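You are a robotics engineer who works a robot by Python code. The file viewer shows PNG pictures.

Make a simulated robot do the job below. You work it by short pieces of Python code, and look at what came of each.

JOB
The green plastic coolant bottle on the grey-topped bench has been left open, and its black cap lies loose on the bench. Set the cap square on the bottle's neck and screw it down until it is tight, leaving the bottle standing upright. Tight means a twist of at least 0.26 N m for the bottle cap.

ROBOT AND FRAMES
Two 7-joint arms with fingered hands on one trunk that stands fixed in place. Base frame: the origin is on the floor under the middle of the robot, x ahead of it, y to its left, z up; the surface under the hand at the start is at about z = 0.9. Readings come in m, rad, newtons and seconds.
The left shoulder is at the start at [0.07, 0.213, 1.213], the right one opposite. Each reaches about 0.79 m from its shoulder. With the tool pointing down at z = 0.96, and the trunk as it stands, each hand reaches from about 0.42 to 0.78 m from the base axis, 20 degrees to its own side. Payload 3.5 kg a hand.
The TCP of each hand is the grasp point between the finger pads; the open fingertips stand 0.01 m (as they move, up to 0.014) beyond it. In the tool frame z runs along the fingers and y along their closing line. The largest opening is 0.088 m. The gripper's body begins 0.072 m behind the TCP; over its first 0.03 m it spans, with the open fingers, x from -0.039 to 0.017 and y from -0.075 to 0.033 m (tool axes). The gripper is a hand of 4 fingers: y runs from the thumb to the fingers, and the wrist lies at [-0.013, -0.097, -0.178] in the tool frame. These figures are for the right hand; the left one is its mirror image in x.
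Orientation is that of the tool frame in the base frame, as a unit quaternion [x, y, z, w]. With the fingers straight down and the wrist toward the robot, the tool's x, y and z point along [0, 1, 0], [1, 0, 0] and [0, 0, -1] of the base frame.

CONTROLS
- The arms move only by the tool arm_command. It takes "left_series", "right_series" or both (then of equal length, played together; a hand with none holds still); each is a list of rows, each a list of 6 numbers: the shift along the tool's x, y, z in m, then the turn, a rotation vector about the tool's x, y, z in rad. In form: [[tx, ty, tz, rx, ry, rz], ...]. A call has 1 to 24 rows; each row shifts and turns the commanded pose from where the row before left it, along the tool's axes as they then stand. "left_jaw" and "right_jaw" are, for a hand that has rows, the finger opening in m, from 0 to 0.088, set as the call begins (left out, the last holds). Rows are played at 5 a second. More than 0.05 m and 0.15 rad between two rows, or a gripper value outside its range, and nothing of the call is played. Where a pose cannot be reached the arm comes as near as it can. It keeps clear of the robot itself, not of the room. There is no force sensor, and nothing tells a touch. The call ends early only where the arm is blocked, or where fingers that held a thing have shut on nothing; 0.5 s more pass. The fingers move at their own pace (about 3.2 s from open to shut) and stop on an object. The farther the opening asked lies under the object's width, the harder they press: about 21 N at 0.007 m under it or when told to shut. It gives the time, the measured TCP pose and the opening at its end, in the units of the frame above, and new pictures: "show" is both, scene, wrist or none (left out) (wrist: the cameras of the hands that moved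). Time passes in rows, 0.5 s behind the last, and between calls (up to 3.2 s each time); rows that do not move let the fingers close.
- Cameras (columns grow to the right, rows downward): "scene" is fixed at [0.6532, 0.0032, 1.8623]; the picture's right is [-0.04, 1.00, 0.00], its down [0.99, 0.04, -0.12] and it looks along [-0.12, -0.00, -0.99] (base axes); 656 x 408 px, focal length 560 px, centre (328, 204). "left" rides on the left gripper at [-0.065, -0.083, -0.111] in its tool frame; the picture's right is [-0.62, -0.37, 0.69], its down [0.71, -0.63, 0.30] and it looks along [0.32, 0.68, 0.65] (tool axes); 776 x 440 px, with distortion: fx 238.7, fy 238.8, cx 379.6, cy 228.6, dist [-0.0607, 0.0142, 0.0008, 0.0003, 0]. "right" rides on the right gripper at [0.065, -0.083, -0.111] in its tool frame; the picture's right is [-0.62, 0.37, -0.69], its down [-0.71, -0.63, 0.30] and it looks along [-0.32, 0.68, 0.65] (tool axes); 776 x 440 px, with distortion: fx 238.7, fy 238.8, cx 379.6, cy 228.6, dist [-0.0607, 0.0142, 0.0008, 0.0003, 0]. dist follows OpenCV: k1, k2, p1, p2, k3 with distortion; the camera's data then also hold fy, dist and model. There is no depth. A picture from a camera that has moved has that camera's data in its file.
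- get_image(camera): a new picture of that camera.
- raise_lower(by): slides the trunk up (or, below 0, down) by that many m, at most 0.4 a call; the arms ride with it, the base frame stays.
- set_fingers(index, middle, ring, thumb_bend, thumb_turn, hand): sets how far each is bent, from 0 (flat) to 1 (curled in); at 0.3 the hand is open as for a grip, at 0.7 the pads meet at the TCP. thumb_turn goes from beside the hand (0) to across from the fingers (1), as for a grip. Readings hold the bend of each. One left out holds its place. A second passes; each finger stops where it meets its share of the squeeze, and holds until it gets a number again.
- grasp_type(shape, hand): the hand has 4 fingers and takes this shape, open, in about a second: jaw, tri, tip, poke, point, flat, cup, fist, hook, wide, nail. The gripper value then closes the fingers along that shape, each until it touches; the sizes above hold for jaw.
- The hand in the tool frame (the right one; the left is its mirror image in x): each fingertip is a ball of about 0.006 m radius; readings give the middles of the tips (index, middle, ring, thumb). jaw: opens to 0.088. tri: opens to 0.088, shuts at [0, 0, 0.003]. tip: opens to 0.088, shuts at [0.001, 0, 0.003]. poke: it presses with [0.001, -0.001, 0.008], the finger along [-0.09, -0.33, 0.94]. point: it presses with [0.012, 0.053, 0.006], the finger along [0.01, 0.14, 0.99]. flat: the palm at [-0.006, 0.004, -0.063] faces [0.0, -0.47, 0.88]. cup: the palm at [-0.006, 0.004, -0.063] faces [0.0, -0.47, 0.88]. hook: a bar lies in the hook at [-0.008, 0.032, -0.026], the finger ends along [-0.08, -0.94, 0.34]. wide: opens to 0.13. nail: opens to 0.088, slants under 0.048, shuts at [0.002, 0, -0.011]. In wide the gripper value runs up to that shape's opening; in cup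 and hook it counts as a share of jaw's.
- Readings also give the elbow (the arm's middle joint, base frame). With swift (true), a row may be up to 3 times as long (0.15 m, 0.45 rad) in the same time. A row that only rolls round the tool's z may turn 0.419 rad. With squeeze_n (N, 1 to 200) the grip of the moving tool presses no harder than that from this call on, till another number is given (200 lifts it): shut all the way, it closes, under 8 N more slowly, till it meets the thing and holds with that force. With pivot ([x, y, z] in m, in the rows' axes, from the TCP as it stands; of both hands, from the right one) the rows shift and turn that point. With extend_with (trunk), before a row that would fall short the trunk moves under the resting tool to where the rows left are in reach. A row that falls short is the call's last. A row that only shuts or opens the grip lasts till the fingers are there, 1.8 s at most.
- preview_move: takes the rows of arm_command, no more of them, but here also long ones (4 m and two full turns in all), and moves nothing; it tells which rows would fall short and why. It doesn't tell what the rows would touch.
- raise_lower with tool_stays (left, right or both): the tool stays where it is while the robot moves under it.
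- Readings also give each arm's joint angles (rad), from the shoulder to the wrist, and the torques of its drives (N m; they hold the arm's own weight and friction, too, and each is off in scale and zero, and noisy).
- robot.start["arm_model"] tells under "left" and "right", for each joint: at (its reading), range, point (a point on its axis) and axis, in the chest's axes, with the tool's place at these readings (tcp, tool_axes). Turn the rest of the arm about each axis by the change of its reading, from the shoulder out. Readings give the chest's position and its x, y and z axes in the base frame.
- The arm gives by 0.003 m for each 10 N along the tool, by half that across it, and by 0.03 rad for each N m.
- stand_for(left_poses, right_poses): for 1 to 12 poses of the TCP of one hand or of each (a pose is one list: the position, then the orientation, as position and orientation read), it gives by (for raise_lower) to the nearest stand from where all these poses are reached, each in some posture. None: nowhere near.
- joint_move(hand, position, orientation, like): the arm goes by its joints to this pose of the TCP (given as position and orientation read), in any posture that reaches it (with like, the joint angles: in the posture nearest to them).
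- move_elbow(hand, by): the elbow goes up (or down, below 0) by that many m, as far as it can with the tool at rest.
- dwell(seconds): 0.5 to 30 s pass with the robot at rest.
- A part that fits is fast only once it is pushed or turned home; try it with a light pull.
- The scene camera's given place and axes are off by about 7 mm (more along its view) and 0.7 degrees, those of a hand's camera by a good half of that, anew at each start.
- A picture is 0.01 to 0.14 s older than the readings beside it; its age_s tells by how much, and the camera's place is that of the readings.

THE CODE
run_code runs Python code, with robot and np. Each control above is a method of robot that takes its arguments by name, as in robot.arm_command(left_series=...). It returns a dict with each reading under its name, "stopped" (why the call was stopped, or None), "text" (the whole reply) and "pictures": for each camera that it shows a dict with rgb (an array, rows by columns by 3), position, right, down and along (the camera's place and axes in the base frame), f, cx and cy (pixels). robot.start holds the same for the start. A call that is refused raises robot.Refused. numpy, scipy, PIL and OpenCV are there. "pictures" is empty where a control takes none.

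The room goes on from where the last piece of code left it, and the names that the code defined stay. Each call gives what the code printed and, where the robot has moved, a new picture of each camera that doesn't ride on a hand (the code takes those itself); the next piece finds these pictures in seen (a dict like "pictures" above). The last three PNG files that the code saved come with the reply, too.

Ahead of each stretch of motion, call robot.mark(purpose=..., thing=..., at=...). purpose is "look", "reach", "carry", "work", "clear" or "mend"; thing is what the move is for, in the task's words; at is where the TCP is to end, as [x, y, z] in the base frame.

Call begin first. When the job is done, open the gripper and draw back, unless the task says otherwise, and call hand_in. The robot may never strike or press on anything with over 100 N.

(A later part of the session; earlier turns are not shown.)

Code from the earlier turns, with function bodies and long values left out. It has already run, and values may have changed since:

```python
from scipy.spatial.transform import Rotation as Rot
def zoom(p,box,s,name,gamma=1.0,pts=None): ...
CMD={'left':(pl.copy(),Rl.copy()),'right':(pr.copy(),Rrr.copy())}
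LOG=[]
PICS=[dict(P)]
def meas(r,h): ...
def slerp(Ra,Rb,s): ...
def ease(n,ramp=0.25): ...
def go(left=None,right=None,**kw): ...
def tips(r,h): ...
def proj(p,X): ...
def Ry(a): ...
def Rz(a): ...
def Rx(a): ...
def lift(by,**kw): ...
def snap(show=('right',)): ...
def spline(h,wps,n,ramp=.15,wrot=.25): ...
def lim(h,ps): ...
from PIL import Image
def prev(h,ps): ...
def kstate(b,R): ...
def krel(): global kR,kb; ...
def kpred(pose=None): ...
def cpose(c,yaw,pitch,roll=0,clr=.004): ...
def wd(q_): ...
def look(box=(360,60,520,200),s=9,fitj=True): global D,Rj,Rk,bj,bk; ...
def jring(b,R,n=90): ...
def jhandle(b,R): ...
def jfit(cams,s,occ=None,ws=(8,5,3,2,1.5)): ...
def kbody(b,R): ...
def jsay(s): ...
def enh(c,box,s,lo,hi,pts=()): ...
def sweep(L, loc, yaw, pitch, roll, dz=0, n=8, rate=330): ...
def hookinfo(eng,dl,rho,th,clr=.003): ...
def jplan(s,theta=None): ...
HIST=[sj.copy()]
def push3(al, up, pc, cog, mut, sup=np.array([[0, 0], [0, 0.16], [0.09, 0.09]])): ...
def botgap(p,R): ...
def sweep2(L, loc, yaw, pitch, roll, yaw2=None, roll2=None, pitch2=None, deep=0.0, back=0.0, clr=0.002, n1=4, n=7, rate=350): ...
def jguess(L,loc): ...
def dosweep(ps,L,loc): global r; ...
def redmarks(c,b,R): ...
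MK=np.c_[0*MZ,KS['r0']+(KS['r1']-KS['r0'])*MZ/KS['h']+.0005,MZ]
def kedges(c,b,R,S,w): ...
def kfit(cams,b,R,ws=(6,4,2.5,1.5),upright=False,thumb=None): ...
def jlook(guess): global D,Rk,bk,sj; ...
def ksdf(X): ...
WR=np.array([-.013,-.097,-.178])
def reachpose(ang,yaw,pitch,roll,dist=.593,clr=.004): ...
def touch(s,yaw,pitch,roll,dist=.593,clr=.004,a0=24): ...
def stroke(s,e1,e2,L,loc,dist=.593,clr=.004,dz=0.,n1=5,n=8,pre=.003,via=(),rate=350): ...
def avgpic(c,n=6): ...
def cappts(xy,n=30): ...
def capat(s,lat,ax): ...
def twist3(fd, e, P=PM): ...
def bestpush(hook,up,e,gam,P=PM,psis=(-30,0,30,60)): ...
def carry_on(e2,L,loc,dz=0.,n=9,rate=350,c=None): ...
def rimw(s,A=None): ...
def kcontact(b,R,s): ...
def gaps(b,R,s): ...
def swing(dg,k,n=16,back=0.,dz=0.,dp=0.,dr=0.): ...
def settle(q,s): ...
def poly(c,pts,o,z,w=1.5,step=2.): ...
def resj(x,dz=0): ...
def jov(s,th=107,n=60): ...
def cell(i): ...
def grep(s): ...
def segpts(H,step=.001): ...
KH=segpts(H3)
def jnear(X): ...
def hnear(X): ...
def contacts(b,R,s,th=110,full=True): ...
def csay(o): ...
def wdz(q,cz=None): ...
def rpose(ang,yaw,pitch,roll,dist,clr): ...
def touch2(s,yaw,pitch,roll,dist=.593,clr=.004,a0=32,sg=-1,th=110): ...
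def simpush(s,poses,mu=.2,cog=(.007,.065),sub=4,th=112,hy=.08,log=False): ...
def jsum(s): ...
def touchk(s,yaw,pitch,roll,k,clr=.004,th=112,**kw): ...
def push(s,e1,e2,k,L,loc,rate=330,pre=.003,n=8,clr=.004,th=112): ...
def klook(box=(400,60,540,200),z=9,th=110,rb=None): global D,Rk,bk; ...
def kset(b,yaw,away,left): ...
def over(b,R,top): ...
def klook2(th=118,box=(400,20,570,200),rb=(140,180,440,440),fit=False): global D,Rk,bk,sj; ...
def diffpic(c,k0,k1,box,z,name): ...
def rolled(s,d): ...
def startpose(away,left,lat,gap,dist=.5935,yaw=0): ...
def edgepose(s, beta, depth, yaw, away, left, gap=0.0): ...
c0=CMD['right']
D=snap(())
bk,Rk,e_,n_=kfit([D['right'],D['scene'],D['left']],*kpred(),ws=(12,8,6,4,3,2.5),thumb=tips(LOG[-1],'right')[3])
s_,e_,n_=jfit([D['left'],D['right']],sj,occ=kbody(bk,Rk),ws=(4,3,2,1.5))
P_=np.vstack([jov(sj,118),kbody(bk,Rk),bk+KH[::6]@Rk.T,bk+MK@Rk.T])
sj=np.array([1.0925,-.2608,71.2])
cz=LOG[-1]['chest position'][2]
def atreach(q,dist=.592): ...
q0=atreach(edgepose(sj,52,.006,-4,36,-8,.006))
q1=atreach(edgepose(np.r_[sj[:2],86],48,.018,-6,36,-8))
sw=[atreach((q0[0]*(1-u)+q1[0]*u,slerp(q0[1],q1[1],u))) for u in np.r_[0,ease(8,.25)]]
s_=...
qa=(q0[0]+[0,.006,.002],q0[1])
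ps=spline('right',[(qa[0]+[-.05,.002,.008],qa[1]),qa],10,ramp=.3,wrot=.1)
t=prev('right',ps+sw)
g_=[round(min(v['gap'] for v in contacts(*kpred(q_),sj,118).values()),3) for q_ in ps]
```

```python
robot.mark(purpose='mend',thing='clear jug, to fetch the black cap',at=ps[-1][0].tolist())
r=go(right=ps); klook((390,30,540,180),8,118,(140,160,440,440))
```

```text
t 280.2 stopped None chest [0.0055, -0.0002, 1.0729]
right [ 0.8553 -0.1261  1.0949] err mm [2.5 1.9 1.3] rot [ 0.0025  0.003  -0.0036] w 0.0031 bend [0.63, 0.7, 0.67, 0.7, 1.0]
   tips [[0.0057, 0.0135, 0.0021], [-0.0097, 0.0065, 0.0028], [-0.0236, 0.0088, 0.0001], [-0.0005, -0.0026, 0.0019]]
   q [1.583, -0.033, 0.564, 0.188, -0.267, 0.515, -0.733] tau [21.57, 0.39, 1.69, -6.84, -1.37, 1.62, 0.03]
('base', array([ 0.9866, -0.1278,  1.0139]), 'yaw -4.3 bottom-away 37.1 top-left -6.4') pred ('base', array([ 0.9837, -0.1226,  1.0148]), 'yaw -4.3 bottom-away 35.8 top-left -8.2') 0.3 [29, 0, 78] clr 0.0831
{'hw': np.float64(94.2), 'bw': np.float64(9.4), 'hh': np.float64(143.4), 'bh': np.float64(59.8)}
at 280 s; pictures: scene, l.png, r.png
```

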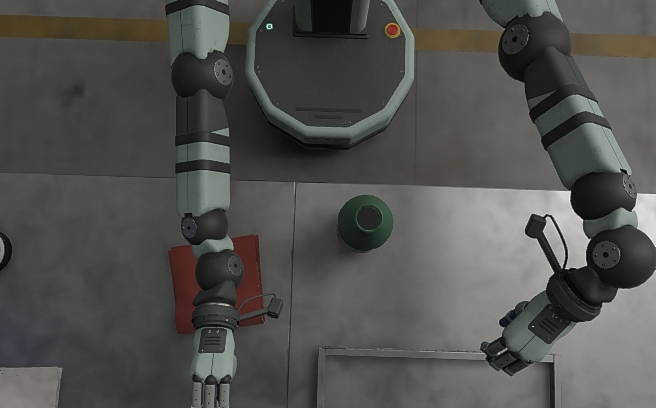

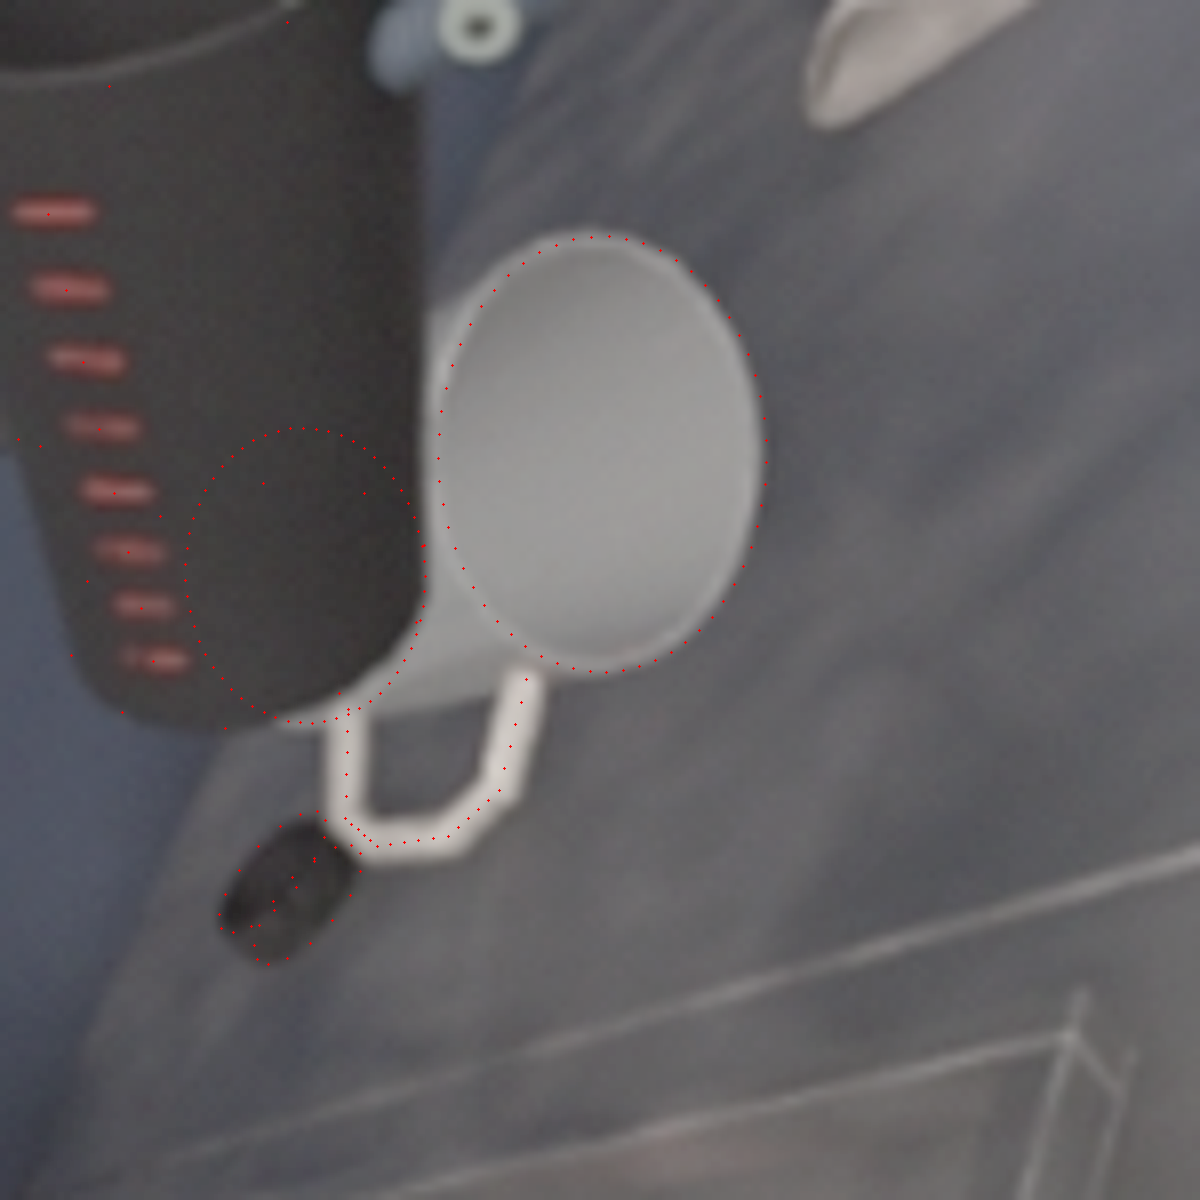

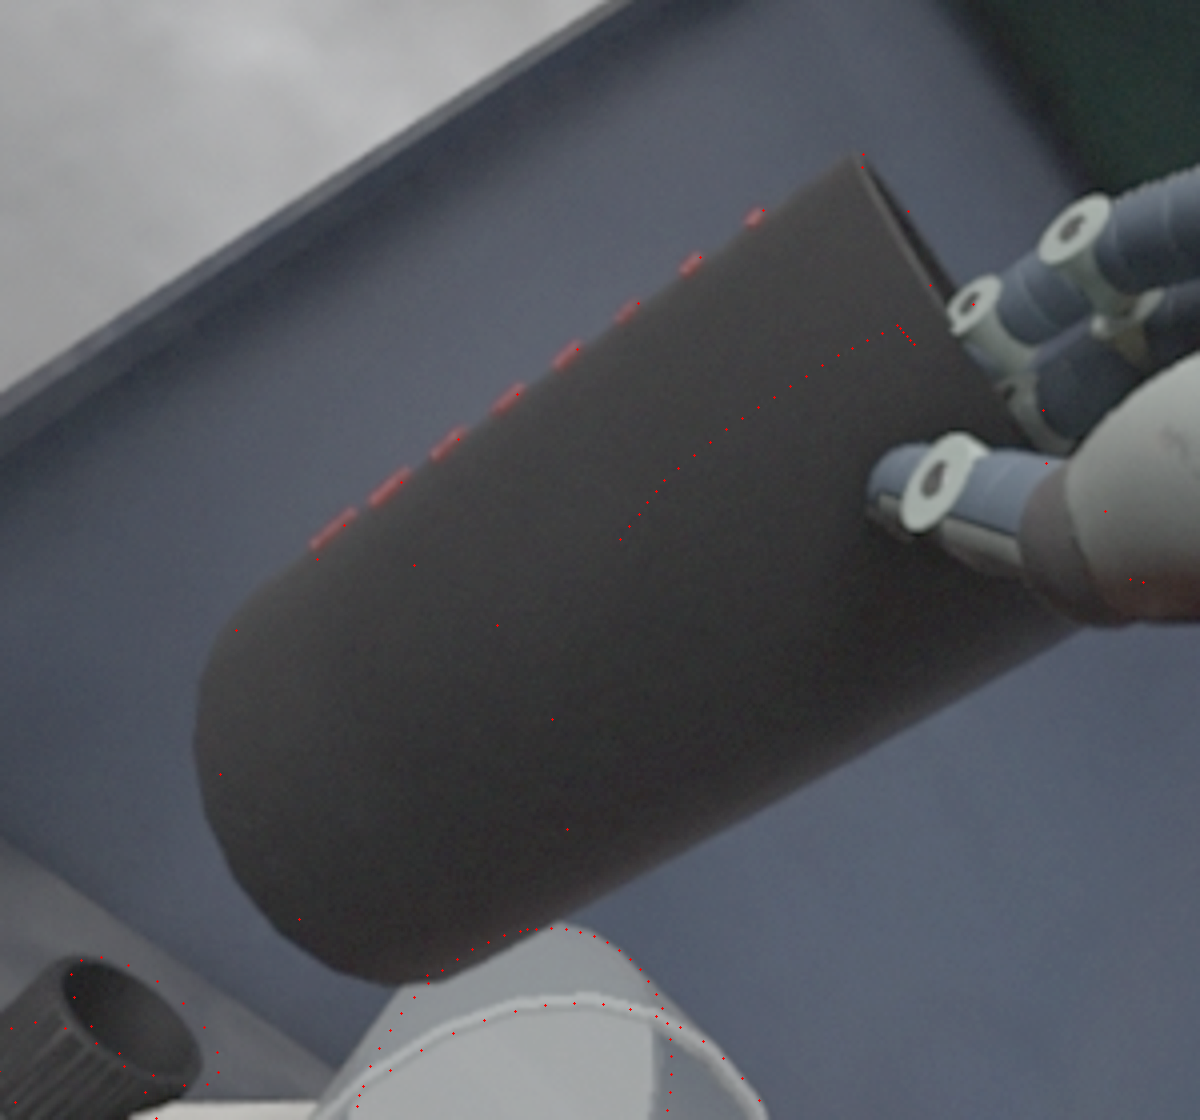

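```python
krel()
robot.mark(purpose='mend',thing='clear jug, to fetch the black cap',at=sw[-1][0].tolist())
r=go(right=sw[1:])
def look3(s,box=(400,10,550,170)):
    global sj,D,bk,Rk
    D=snap(())
    bk,Rk,e_,n_=kfit([D['right'],D['scene'],D['left']],*kpred(),ws=(12,8,6,4,3,2.5),thumb=tips(LOG[-1],'right')[3]); print(kstate(bk,Rk),'pred',kstate(*kpred()),e_,n_)
    sj,e_,n_=jfit([D['left'],D['right']],s,occ=kbody(bk,Rk),ws=(8,6,4,3,2,1.5)); print(jsum(sj),e_,n_); print(csay(contacts(bk,Rk,sj,118)))
    P_=np.vstack([jov(sj,118),kbody(bk,Rk),bk+KH[::6]@Rk.T,bk+MK@Rk.T])
    zoom(D['left'],box,7,'l.png',.55,proj(D['left'],P_)); zoom(D['right'],(140,300,400,440),4,'r.png',.55,proj(D['right'],P_))
look3(np.r_[sj[:2],86])
```

```text
t 282.2 stopped None chest [0.0054, -0.0004, 1.0729]
right [ 0.8594 -0.1677  1.0865] err mm [ 4.1  2.8 -0.5] rot [ 0.0051 -0.0044  0.0011] w 0.0034 bend [0.63, 0.7, 0.69, 0.7, 1.0]
   tips [[0.006, 0.0154, 0.0021], [-0.0094, 0.0056, 0.0034], [-0.0236, 0.0088, 0.0001], [0.0012, -0.003, 0.0017]]
   q [1.637, 0.009, 0.291, 0.279, -0.159, 0.611, -0.431] tau [22.42, 1.09, 1.25, -7.13, -0.66, 1.81, 0.03]
('base', array([ 0.9919, -0.1751,  1.0094]), 'yaw -9.0 bottom-away 37.9 top-left -9.1') pred ('base', array([ 0.9912, -0.1732,  1.0065]), 'yaw -6.1 bottom-away 37.4 top-left -6.6') 0.32 [35, 0, 76]
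s [ 1.0926 -0.259  87.6406] mid [ 1.0127 -0.2557] minx 0.9299 0.21 [103, 17]
{'hw': np.float64(82.2), 'bw': 'gap 1.9 dir 8 up -44 ax 0.122 lat 0.037 k [-0.022 -0.043  0.   ]', 'hh': np.float64(142.3), 'bh': np.float64(48.7)}
at 282 s; pictures: scene, l.png, r.png
```

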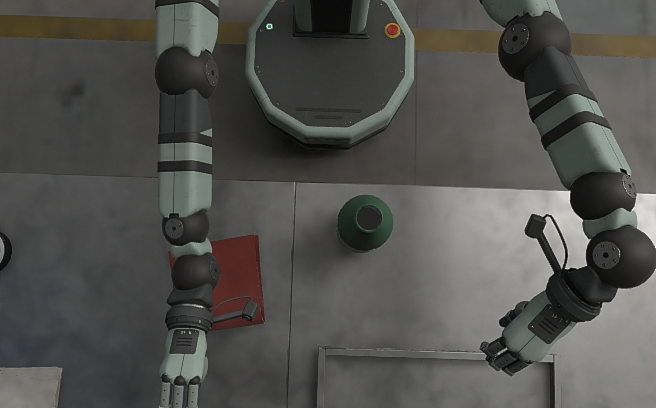

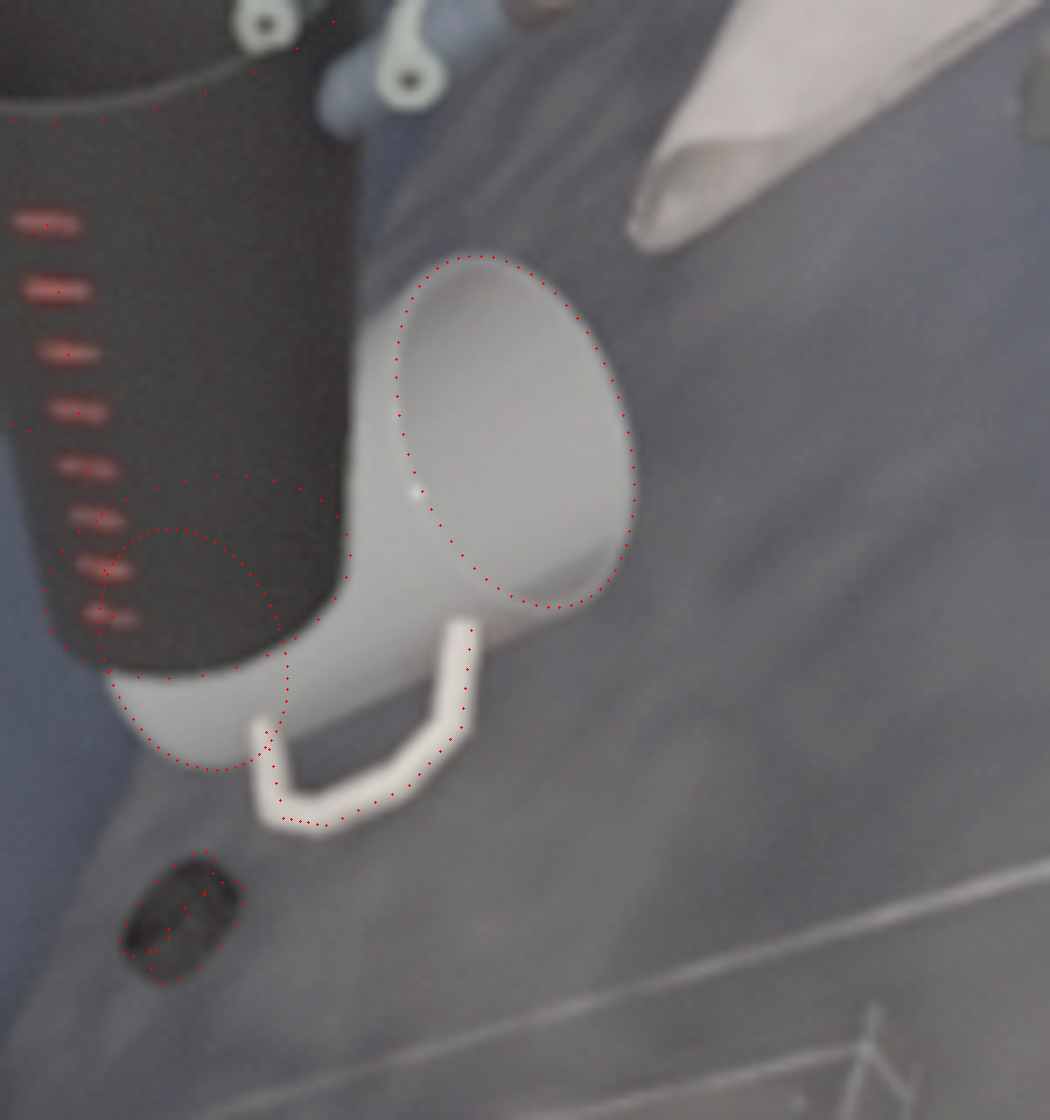

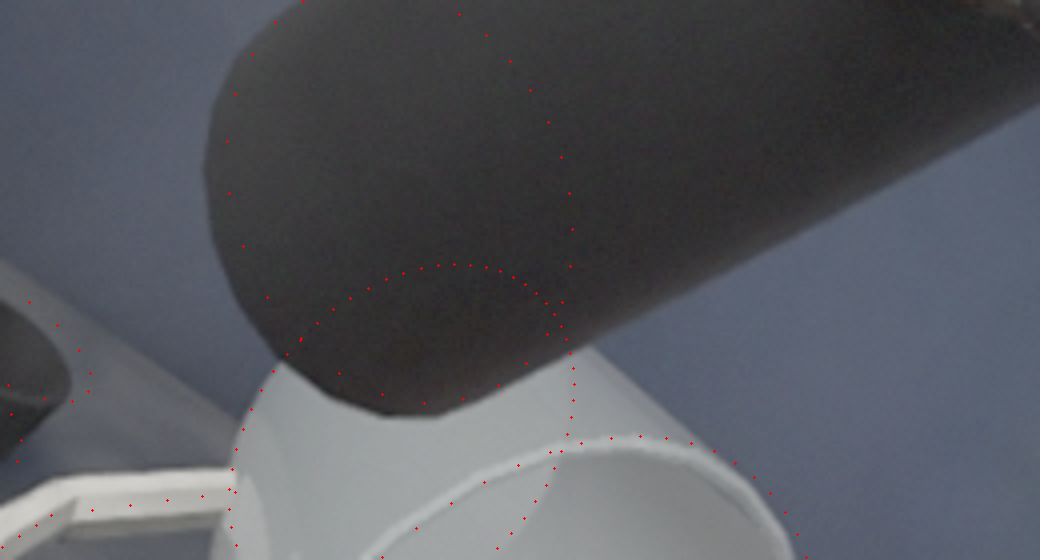

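```python
HIST.append(sj.copy()); print('model at command',csay(contacts(*kpred(CMD['right']),sj,118)))
q=atreach(edgepose(sj,19,.025,-8,37,-8,.001),.5915); q=edgepose(sj,19,.16-contacts(*kpred(q),sj,118)['bw']['loc'][1]-.002,-8,37,-8,.001); print(q[0],wdz(q,cz),csay(contacts(*kpred(q),sj,118)))
p0,Ra=CMD['right']; qm=(p0*.6+q[0]*.4+[0,0,.008],slerp(Ra,q[1],.5))
ps=spline('right',[qm,(q[0]+[0,.002,.003],q[1]),q],6,ramp=.3,wrot=.1)
def pitched(q,d): return q[0],Rz(-8)@Ry(d)@Rz(8)@q[1]
ps+=[pitched(q,1.5),pitched(q,3.5)]
t=prev('right',ps); print(t,[round(contacts(*kpred(q_),sj,118)['bw']['gap'],4) for q_ in ps])
```

```text
model at command {'hw': np.float64(79.8), 'bw': 'gap -1.0 dir 8 up -47 ax 0.124 lat 0.035 k [-0.019 -0.044  0.   ]', 'hh': np.float64(138.4), 'bh': np.float64(46.3)}
[ 0.8567 -0.2063  1.1121] 0.591596601657152 {'hw': np.float64(88.4), 'bw': 'gap 1.0 dir 16 up -71 ax 0.137 lat 0.017 k [-0.039 -0.028  0.   ]', 'hh': np.float64(161.5), 'bh': np.float64(69.1)}
every row is in reach
 [np.float64(-0.0003), np.float64(0.0021), np.float64(0.0039), np.float64(0.005), np.float64(0.0043), np.float64(0.001), np.float64(-0.0009), np.float64(-0.001)]
at 282 s; pictures: scene
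```

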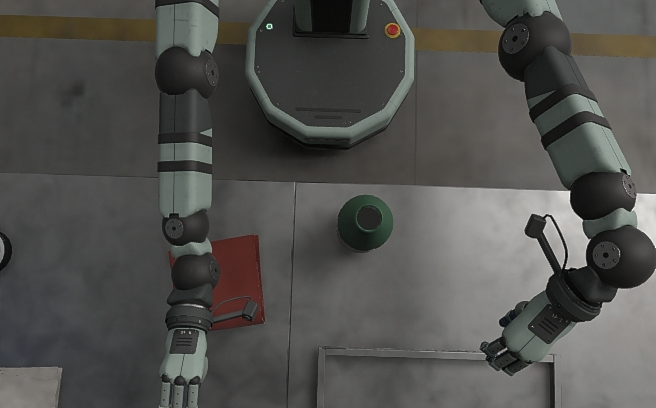

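```python
robot.mark(purpose='mend',thing='clear jug, to fetch the black cap',at=ps[-1][0].tolist())
k0=len(PICS)-1; r=go(right=ps); look3(sj,(400,0,550,170)); diffpic('left',k0,len(PICS)-1,(400,20,530,170),8,'d.png')
```

```text
t 284.1 stopped None chest [0.0052, -0.0004, 1.073]
right [ 0.8578 -0.2034  1.1125] err mm [1.1 2.9 0.4] rot [-0.0009 -0.0035  0.0012] w 0.0033 bend [0.63, 0.71, 0.7, 0.7, 1.0]
   tips [[0.006, 0.0154, 0.0021], [-0.0094, 0.0056, 0.0034], [-0.0214, 0.0079, -0.0009], [0.0012, -0.003, 0.0017]]
   q [1.799, 0.101, 0.323, 0.496, -0.164, 0.593, -0.449] tau [19.9, 1.17, 1.85, -6.7, -0.6, 1.47, 0.01]
('base', array([ 0.9879, -0.2159,  1.0326]), 'yaw -15.4 bottom-away 35.7 top-left -11.9') pred ('base', array([ 0.9844, -0.2089,  1.0246]), 'yaw -7.9 bottom-away 33.8 top-left -8.0') 0.44 [50, 0, 58]
s [ 1.0928 -0.2593 87.5284] mid [ 1.0129 -0.2558] minx 0.9300 0.21 [121, 19]
{'hw': np.float64(87.0), 'bw': 'gap 0.9 dir 17 up -72 ax 0.139 lat 0.015 k [-0.037 -0.03   0.   ]', 'hh': np.float64(162.4), 'bh': np.float64(70.2)}
at 284 s; pictures: scene, l.png, r.png, d.png
```

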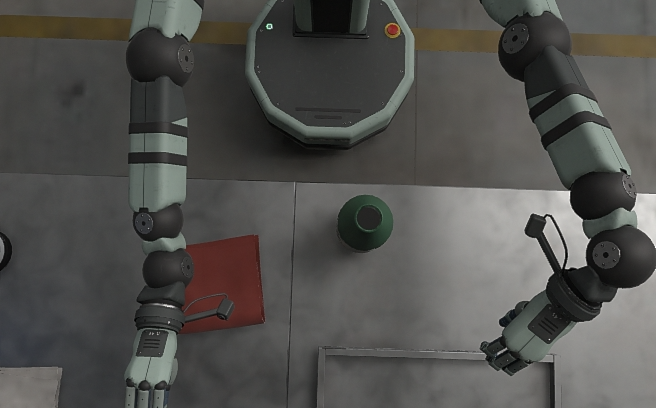

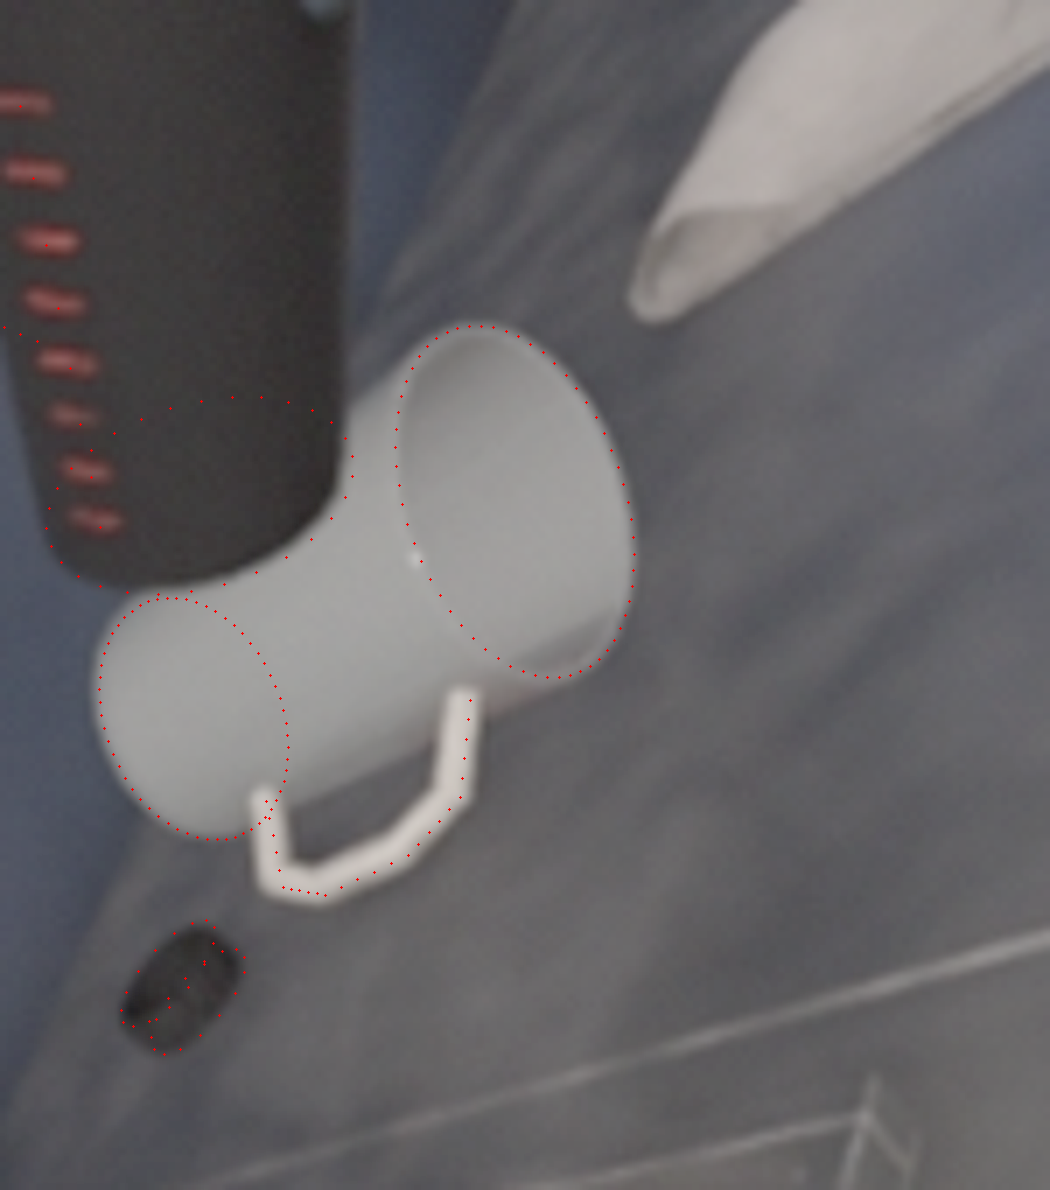

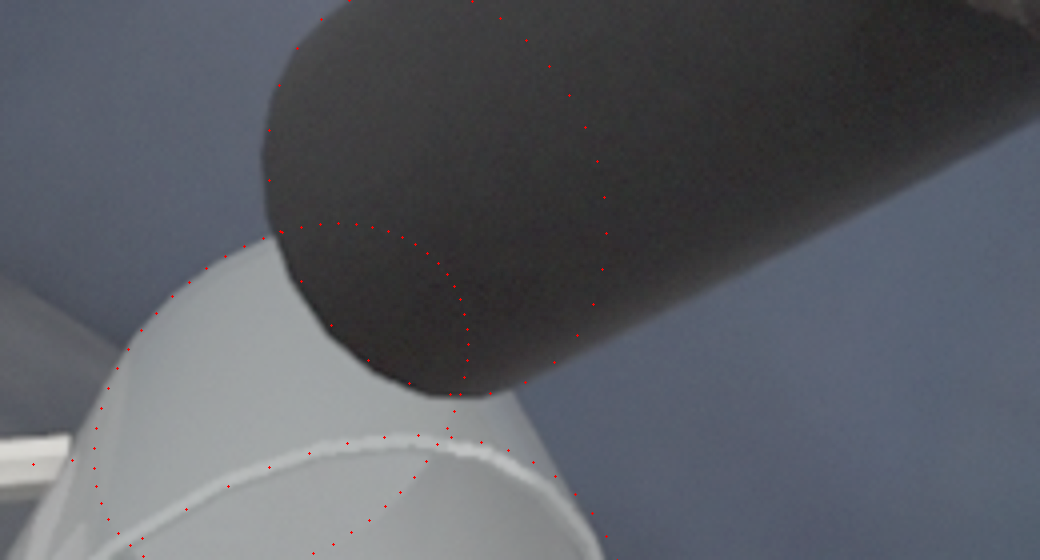

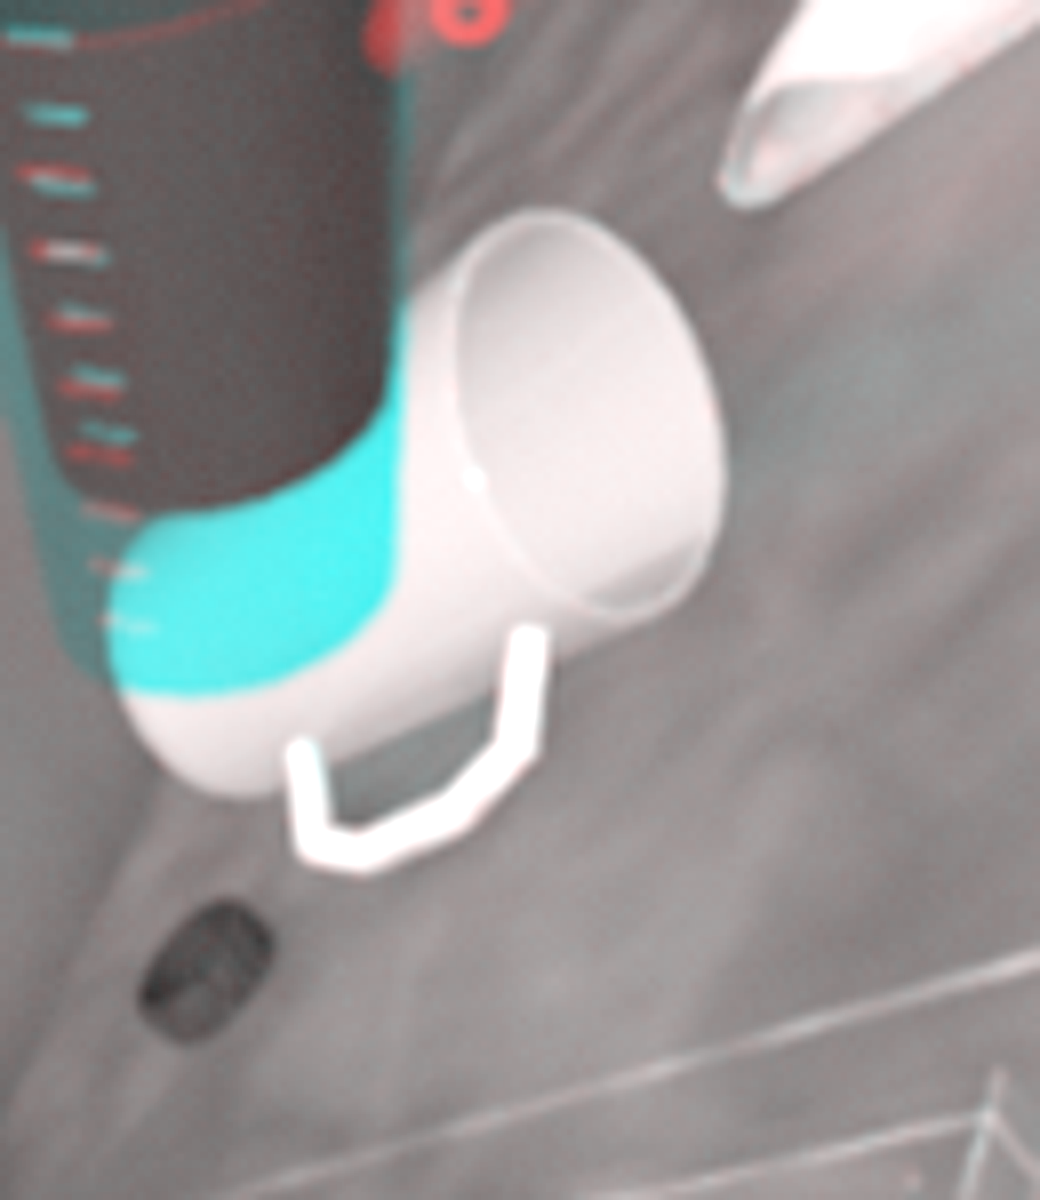

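```python
p0,Ra=CMD['right']; s0=sj.copy()
ps=[pitched((p0+u*np.array([-.011,-.023,0]),Ra),2*min(1,u*1.5)) for u in ease(5,.3)]
robot.mark(purpose='mend',thing='clear jug, to fetch the black cap',at=ps[-1][0].tolist())
k0=len(PICS)-1; r=go(right=ps); look3(sj+[-.004,0,5],(400,0,550,170)); diffpic('left',k0,len(PICS)-1,(400,20,530,170),8,'d.png')
```

```text
t 286.3 stopped None chest [0.0052, -0.0006, 1.0734]
right [ 0.8445 -0.2284  1.1128] err mm [-1.2  0.9  0.7] rot [-0.0014 -0.0019 -0.0002] w 0.0037 bend [0.64, 0.71, 0.7, 0.7, 1.0]
   tips [[0.0039, 0.0137, 0.0027], [-0.0091, 0.0042, 0.002], [-0.0236, 0.0068, -0.001], [0.0007, -0.0023, 0.0019]]
   q [1.902, 0.206, 0.358, 0.717, -0.232, 0.637, -0.548] tau [19.77, 0.83, 2.63, -5.98, -0.6, 1.07, 0.04]
('base', array([ 0.9792, -0.244 ,  1.0376]), 'yaw -21.8 bottom-away 36.6 top-left -16.6') pred ('base', array([ 0.9679, -0.2336,  1.0203]), 'yaw -8.0 bottom-away 31.7 top-left -7.9') 0.31 [46, 0, 45]
s [ 1.0911 -0.2713 87.7493] mid [ 1.0112 -0.2682] minx 0.9284 0.5 [112, 34]
{'hw': np.float64(88.7), 'bw': 'gap 0.0 dir 29 up -80 ax 0.146 lat 0.008 k [-0.04  -0.026  0.   ]', 'hh': np.float64(168.2), 'bh': np.float64(75.7)}
at 286 s; pictures: scene, l.png, r.png, d.png
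```

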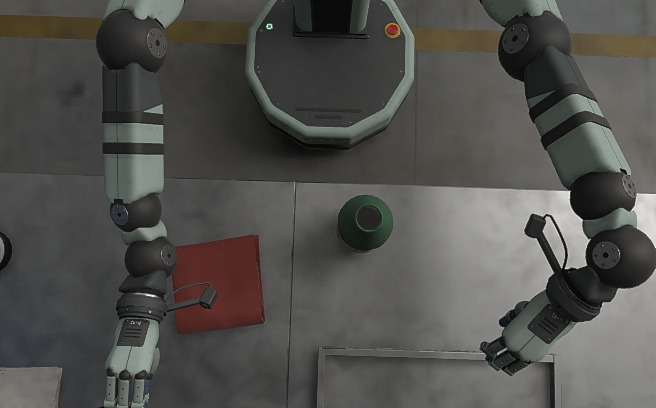

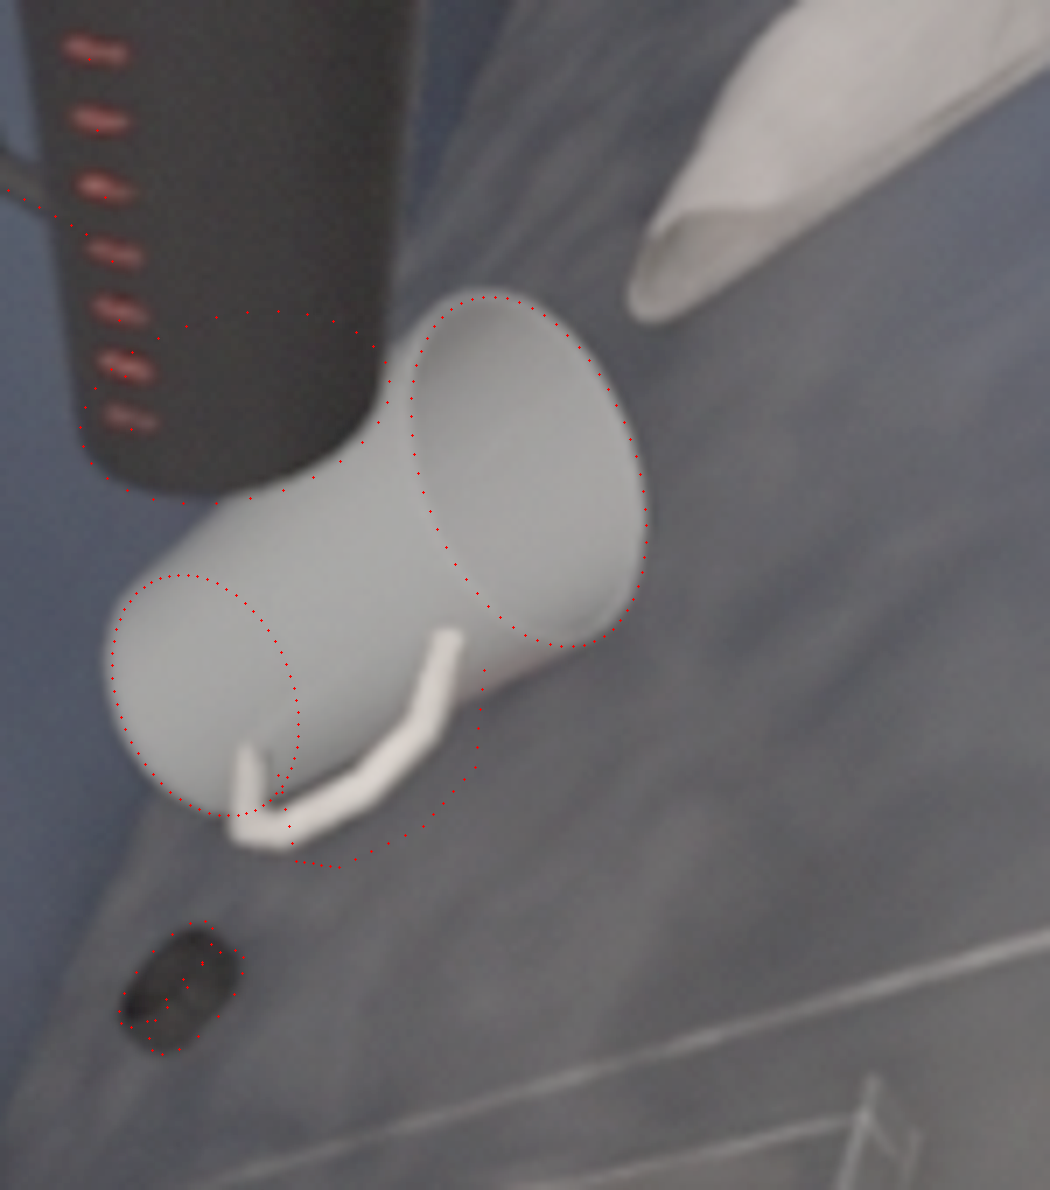

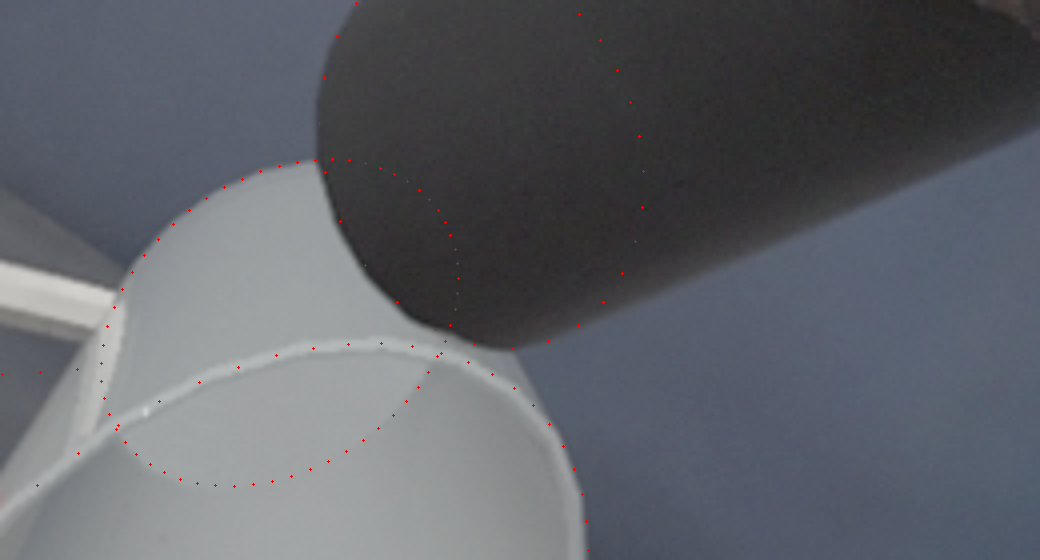

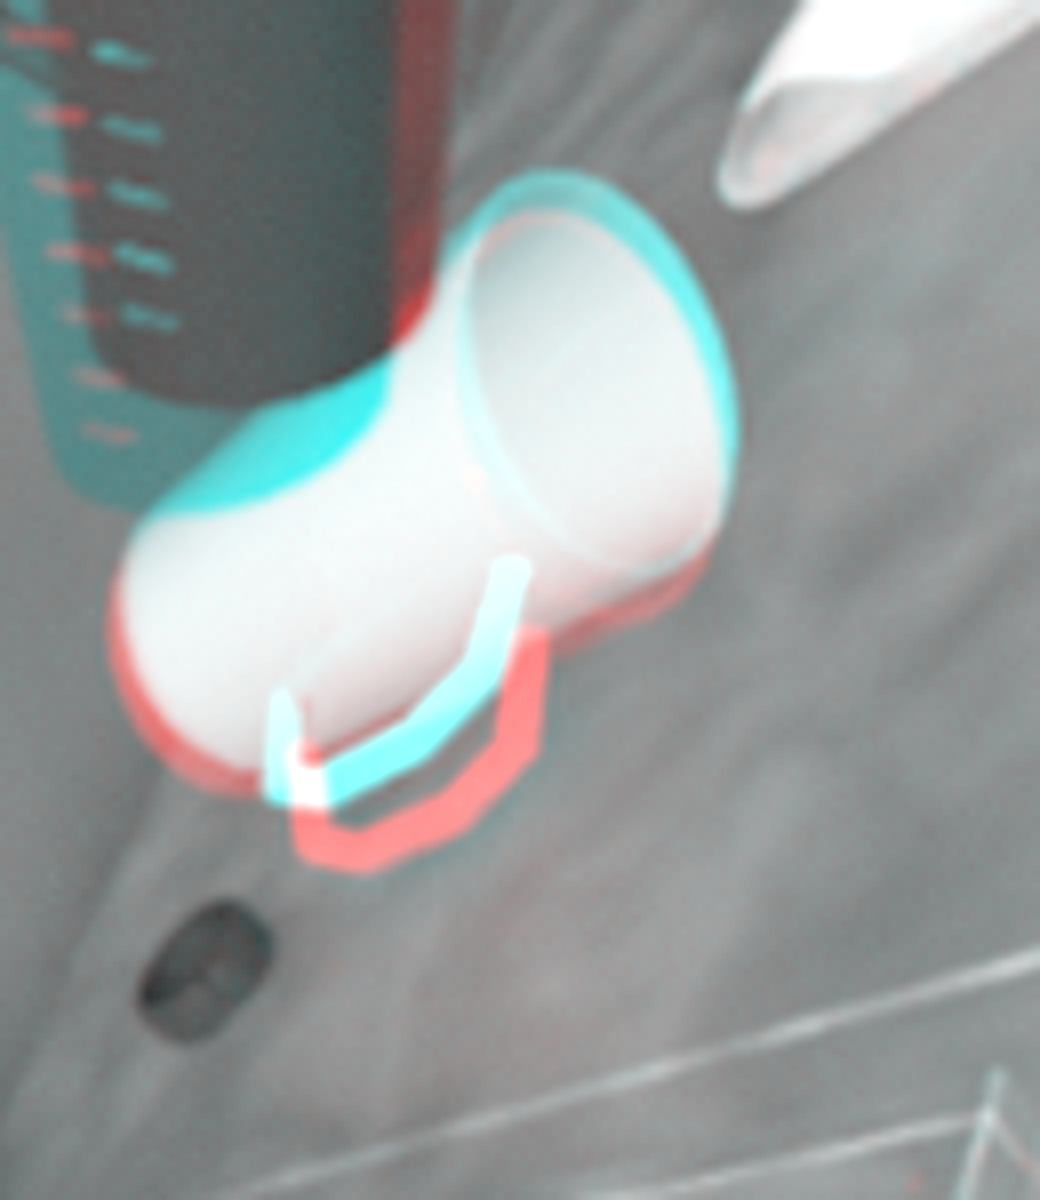

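```python
pm,Rm=meas(LOG[-1],'right'); print(np.degrees(Rot.from_matrix(kR.T@Rm.T@Rk).as_rotvec()).round(1),[(Rk.T@(t_-bk)).round(4) for t_ in tips(LOG[-1],'right')])
zoom(D['right'],(330,170,450,310),8,'r.png',.5)
def moments(b,R,k,F):
    P0=np.array([-.0525,0,.14]); Fl=R.T@F; g=R.T@[0,0,-1.]; oil=np.r_[-g[:2]/g[2]*.046**2/4/.04,.022]
    return np.cross(k-P0,Fl).round(3),(np.cross(oil-P0,2.2*g)+np.cross(np.array([.007,0,.065])-P0,.9*g)).round(3)
print('last',moments(*kpred(q),contacts(*kpred(q),s0,118)['bw']['k'],2*np.array([.25,.25,1])))
for yaw,left in [(-8,-8),(-4,0),(0,5),(-8,5),(-8,10),(4,10),(-16,0),(-16,-8)]:
    q_=edgepose(s0,-18,.02,yaw,37,left); k_=contacts(*kpred(q_),s0,118)['bw']['k']; m=moments(*kpred(q_),k_,2*np.array([.25,-.3,1])); print(yaw,left,round(wdz(q_,cz),4),k_.round(3),m,m[0]+m[1])
```

```text
[ 0.7 -8.6 -9.7] [array([-0.0446,  0.0142,  0.1488]), array([-0.0487, -0.0011,  0.1458]), array([-0.0438, -0.0143,  0.151 ]), array([-0.0569,  0.0062,  0.1417])]
last (array([ 0.069, -0.235,  0.054]), array([-0.033,  0.314, -0.019]))
-8 -8 0.5991 [-0.045  0.015  0.   ] (array([-0.029, -0.244, -0.027]), array([-0.033,  0.314, -0.019])) [-0.062  0.07  -0.046]
-4 0 0.5968 [-0.043  0.022  0.   ] (array([-0.051, -0.242, -0.041]), array([0.   , 0.314, 0.   ])) [-0.051  0.072 -0.041]
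0 5 0.5964 [-0.041  0.024  0.   ] (array([-0.07 , -0.239, -0.046]), array([0.021, 0.314, 0.012])) [-0.049  0.075 -0.034]
-8 5 0.591 [-0.041  0.024  0.   ] (array([-0.06 , -0.247, -0.047]), array([0.021, 0.314, 0.012])) [-0.039  0.067 -0.035]
-8 10 0.59 [-0.04   0.026  0.   ] (array([-0.073, -0.249, -0.053]), array([0.041, 0.314, 0.023])) [-0.032  0.065 -0.03 ]
4 10 0.5958 [-0.039  0.028  0.   ] (array([-0.086, -0.238, -0.056]), array([0.041, 0.314, 0.023])) [-0.045  0.076 -0.033]
-16 0 0.5952 [-0.045  0.017  0.   ] (array([-0.041, -0.25 , -0.033]), array([0.   , 0.314, 0.   ])) [-0.041  0.064 -0.033]
-16 -8 0.594 [-0.046  0.012  0.   ] (array([-0.022, -0.25 , -0.023]), array([-0.033,  0.314, -0.019])) [-0.055  0.064 -0.042]
at 286 s; pictures: r.png
```

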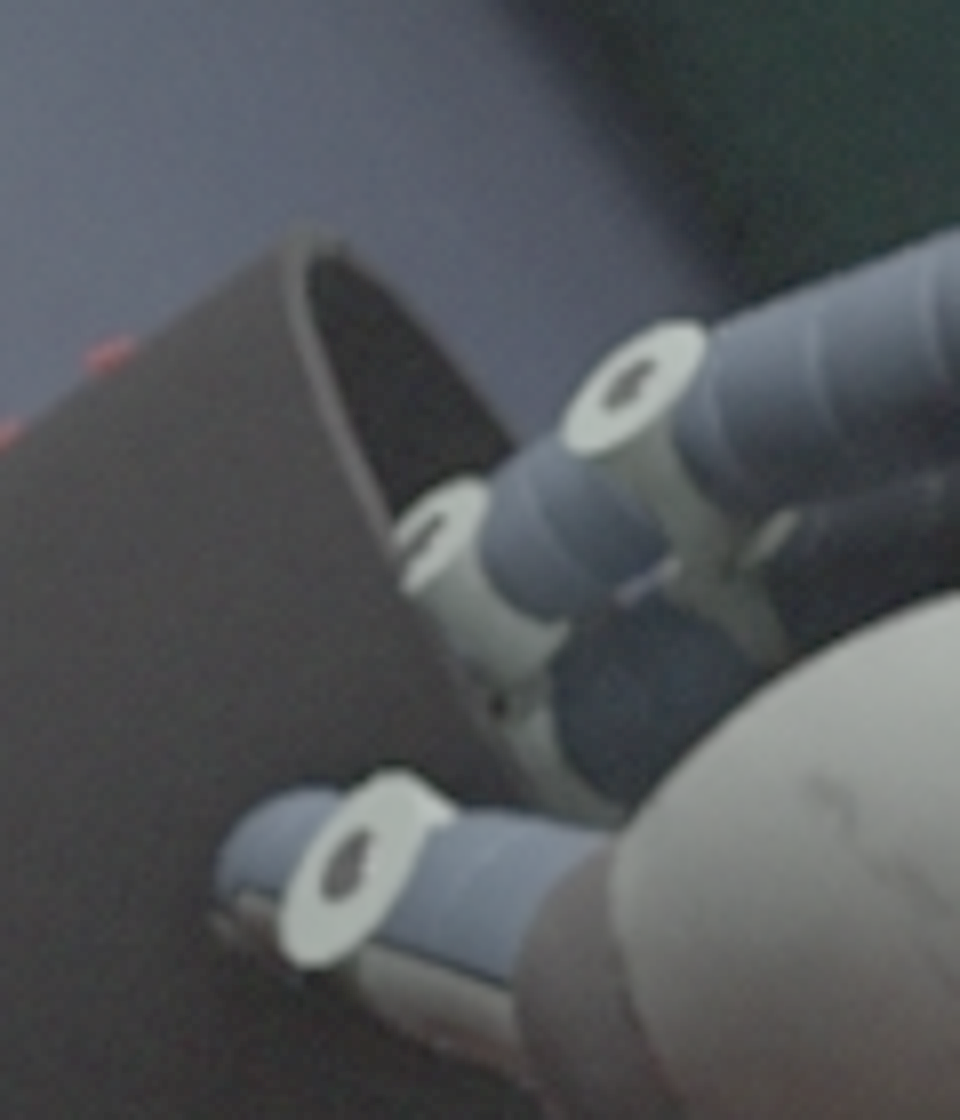

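```python
n=len(PICS); ks=[82,86,90,93,96,99,102,n-5,n-4,n-3,n-2,n-1]
ims=[zoom(PICS[k]['right'],(335,180,435,305),3,None,.5) for k in ks]
Image.fromarray(np.vstack([np.hstack(ims[i:i+4]) for i in (0,4,8)])).save('r.png'); print(ks)
```

```text
[82, 86, 90, 93, 96, 99, 102, 105, 106, 107, 108, 109]
at 286 s; pictures: r.png
```

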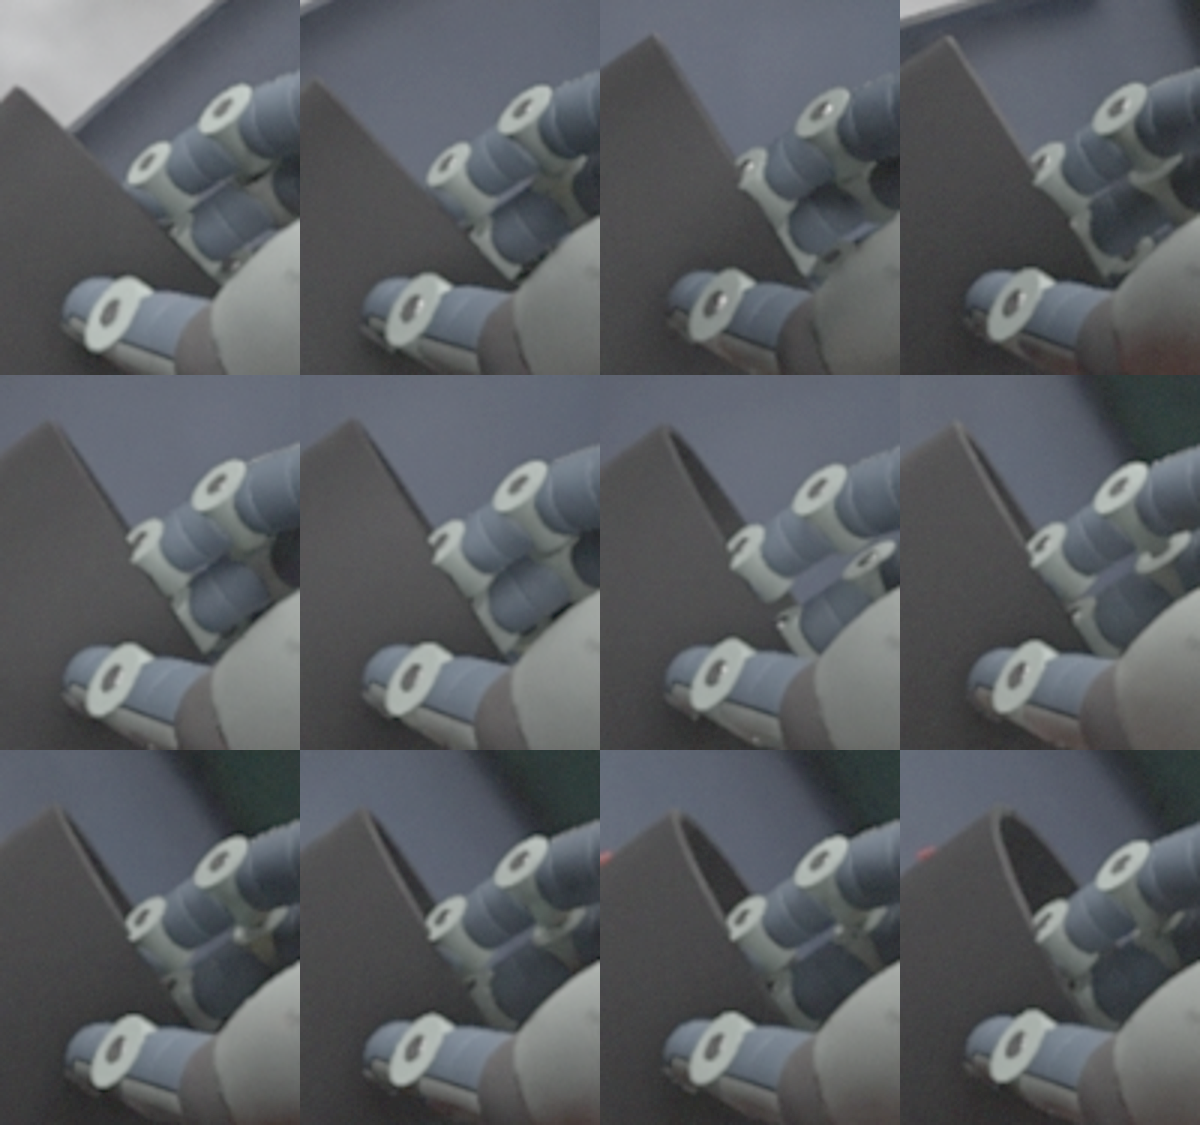

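```python
p0,Ra=CMD['right']
back=[pitched((p0+u*np.array([.001,.021,0]),Ra),-2*u) for u in ease(4,.3)]
q=edgepose(s0,-23,.021,-9,37,8,.001); print(wdz(q,cz),q[0],csay(contacts(*kpred(q),s0,118)))
sv=CMD['right']; CMD['right']=back[-1]
up=pitched((back[-1][0]+[0,.001,.007],back[-1][1]),-3.5); qm=edgepose(s0,0,.016,-9,37,0,.007)
ps=spline('right',[up,qm,(q[0]+[0,.002,.005],q[1]),q],10,ramp=.3,wrot=.1); CMD['right']=sv
ps=back+ps+[pitched(q,1.5),pitched(q,3)]
t=prev('right',ps); g_=[round(contacts(*kpred(q_),s0,118)['bw']['gap'],4) for q_ in ps]; print(lim('right',ps),t,g_)
if 'every' in t and wdz(q,cz)<.594:
    robot.mark(purpose='mend',thing='clear jug, to fetch the black cap',at=ps[-1][0].tolist())
    r=go(right=ps); look3(s0,(400,0,550,170)); diffpic('left',108,len(PICS)-1,(400,20,530,170),8,'d.png')
```

```text
0.5892265485771633 [ 0.855  -0.2584  1.1089] {'hw': np.float64(90.4), 'bw': 'gap 1.0 dir 9 up -67 ax 0.137 lat -0.020 k [-0.039  0.028  0.   ]', 'hh': np.float64(183.6), 'bh': np.float64(95.2)}
(np.float64(0.012), np.float64(0.06)) every row is in reach
 [np.float64(-0.0007), np.float64(-0.0007), np.float64(-0.0008), np.float64(-0.0009), np.float64(-0.0007), np.float64(0.0061), np.float64(0.0083), np.float64(0.0074), np.float64(0.007), np.float64(0.0068), np.float64(0.0065), np.float64(0.0053), np.float64(0.0024), np.float64(0.001), np.float64(-0.0009), np.float64(-0.001)]
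t 290.0 stopped None chest [0.0067, 0.0, 1.0734]
right [ 0.8549 -0.2569  1.1087] err mm [-0.1  1.5 -0.2] rot [ 0.0043 -0.0035 -0.0007] w 0.0036 bend [0.63, 0.7, 0.68, 0.7, 1.0]
   tips [[0.0039, 0.0137, 0.0027], [-0.0086, 0.0048, 0.0032], [-0.0233, 0.0086, 0.0005], [-0.0004, -0.0031, 0.0023]]
   q [1.852, 0.141, 0.269, 0.59, -0.084, 0.646, -0.632] tau [20.97, -0.13, 1.37, -8.0, -0.64, 1.68, -0.11]
('base', array([ 0.9724, -0.3079,  1.025 ]), 'yaw -13.6 bottom-away 34.9 top-left 6.0') pred ('base', array([ 0.9746, -0.3039,  1.0235]), 'yaw -9.2 bottom-away 34.2 top-left 7.7') 0.27 [44, 0, 44]
s [ 1.0923 -0.2578 86.4697] mid [ 1.0125 -0.2528] minx 0.9289 0.4 [135, 29]
{'hw': np.float64(87.8), 'bw': 'gap -0.7 dir 6 up -64 ax 0.140 lat -0.023 k [-0.037  0.03   0.   ]', 'hh': np.float64(182.7), 'bh': np.float64(95.0)}
at 290 s; pictures: scene, l.png, r.png, d.png
```

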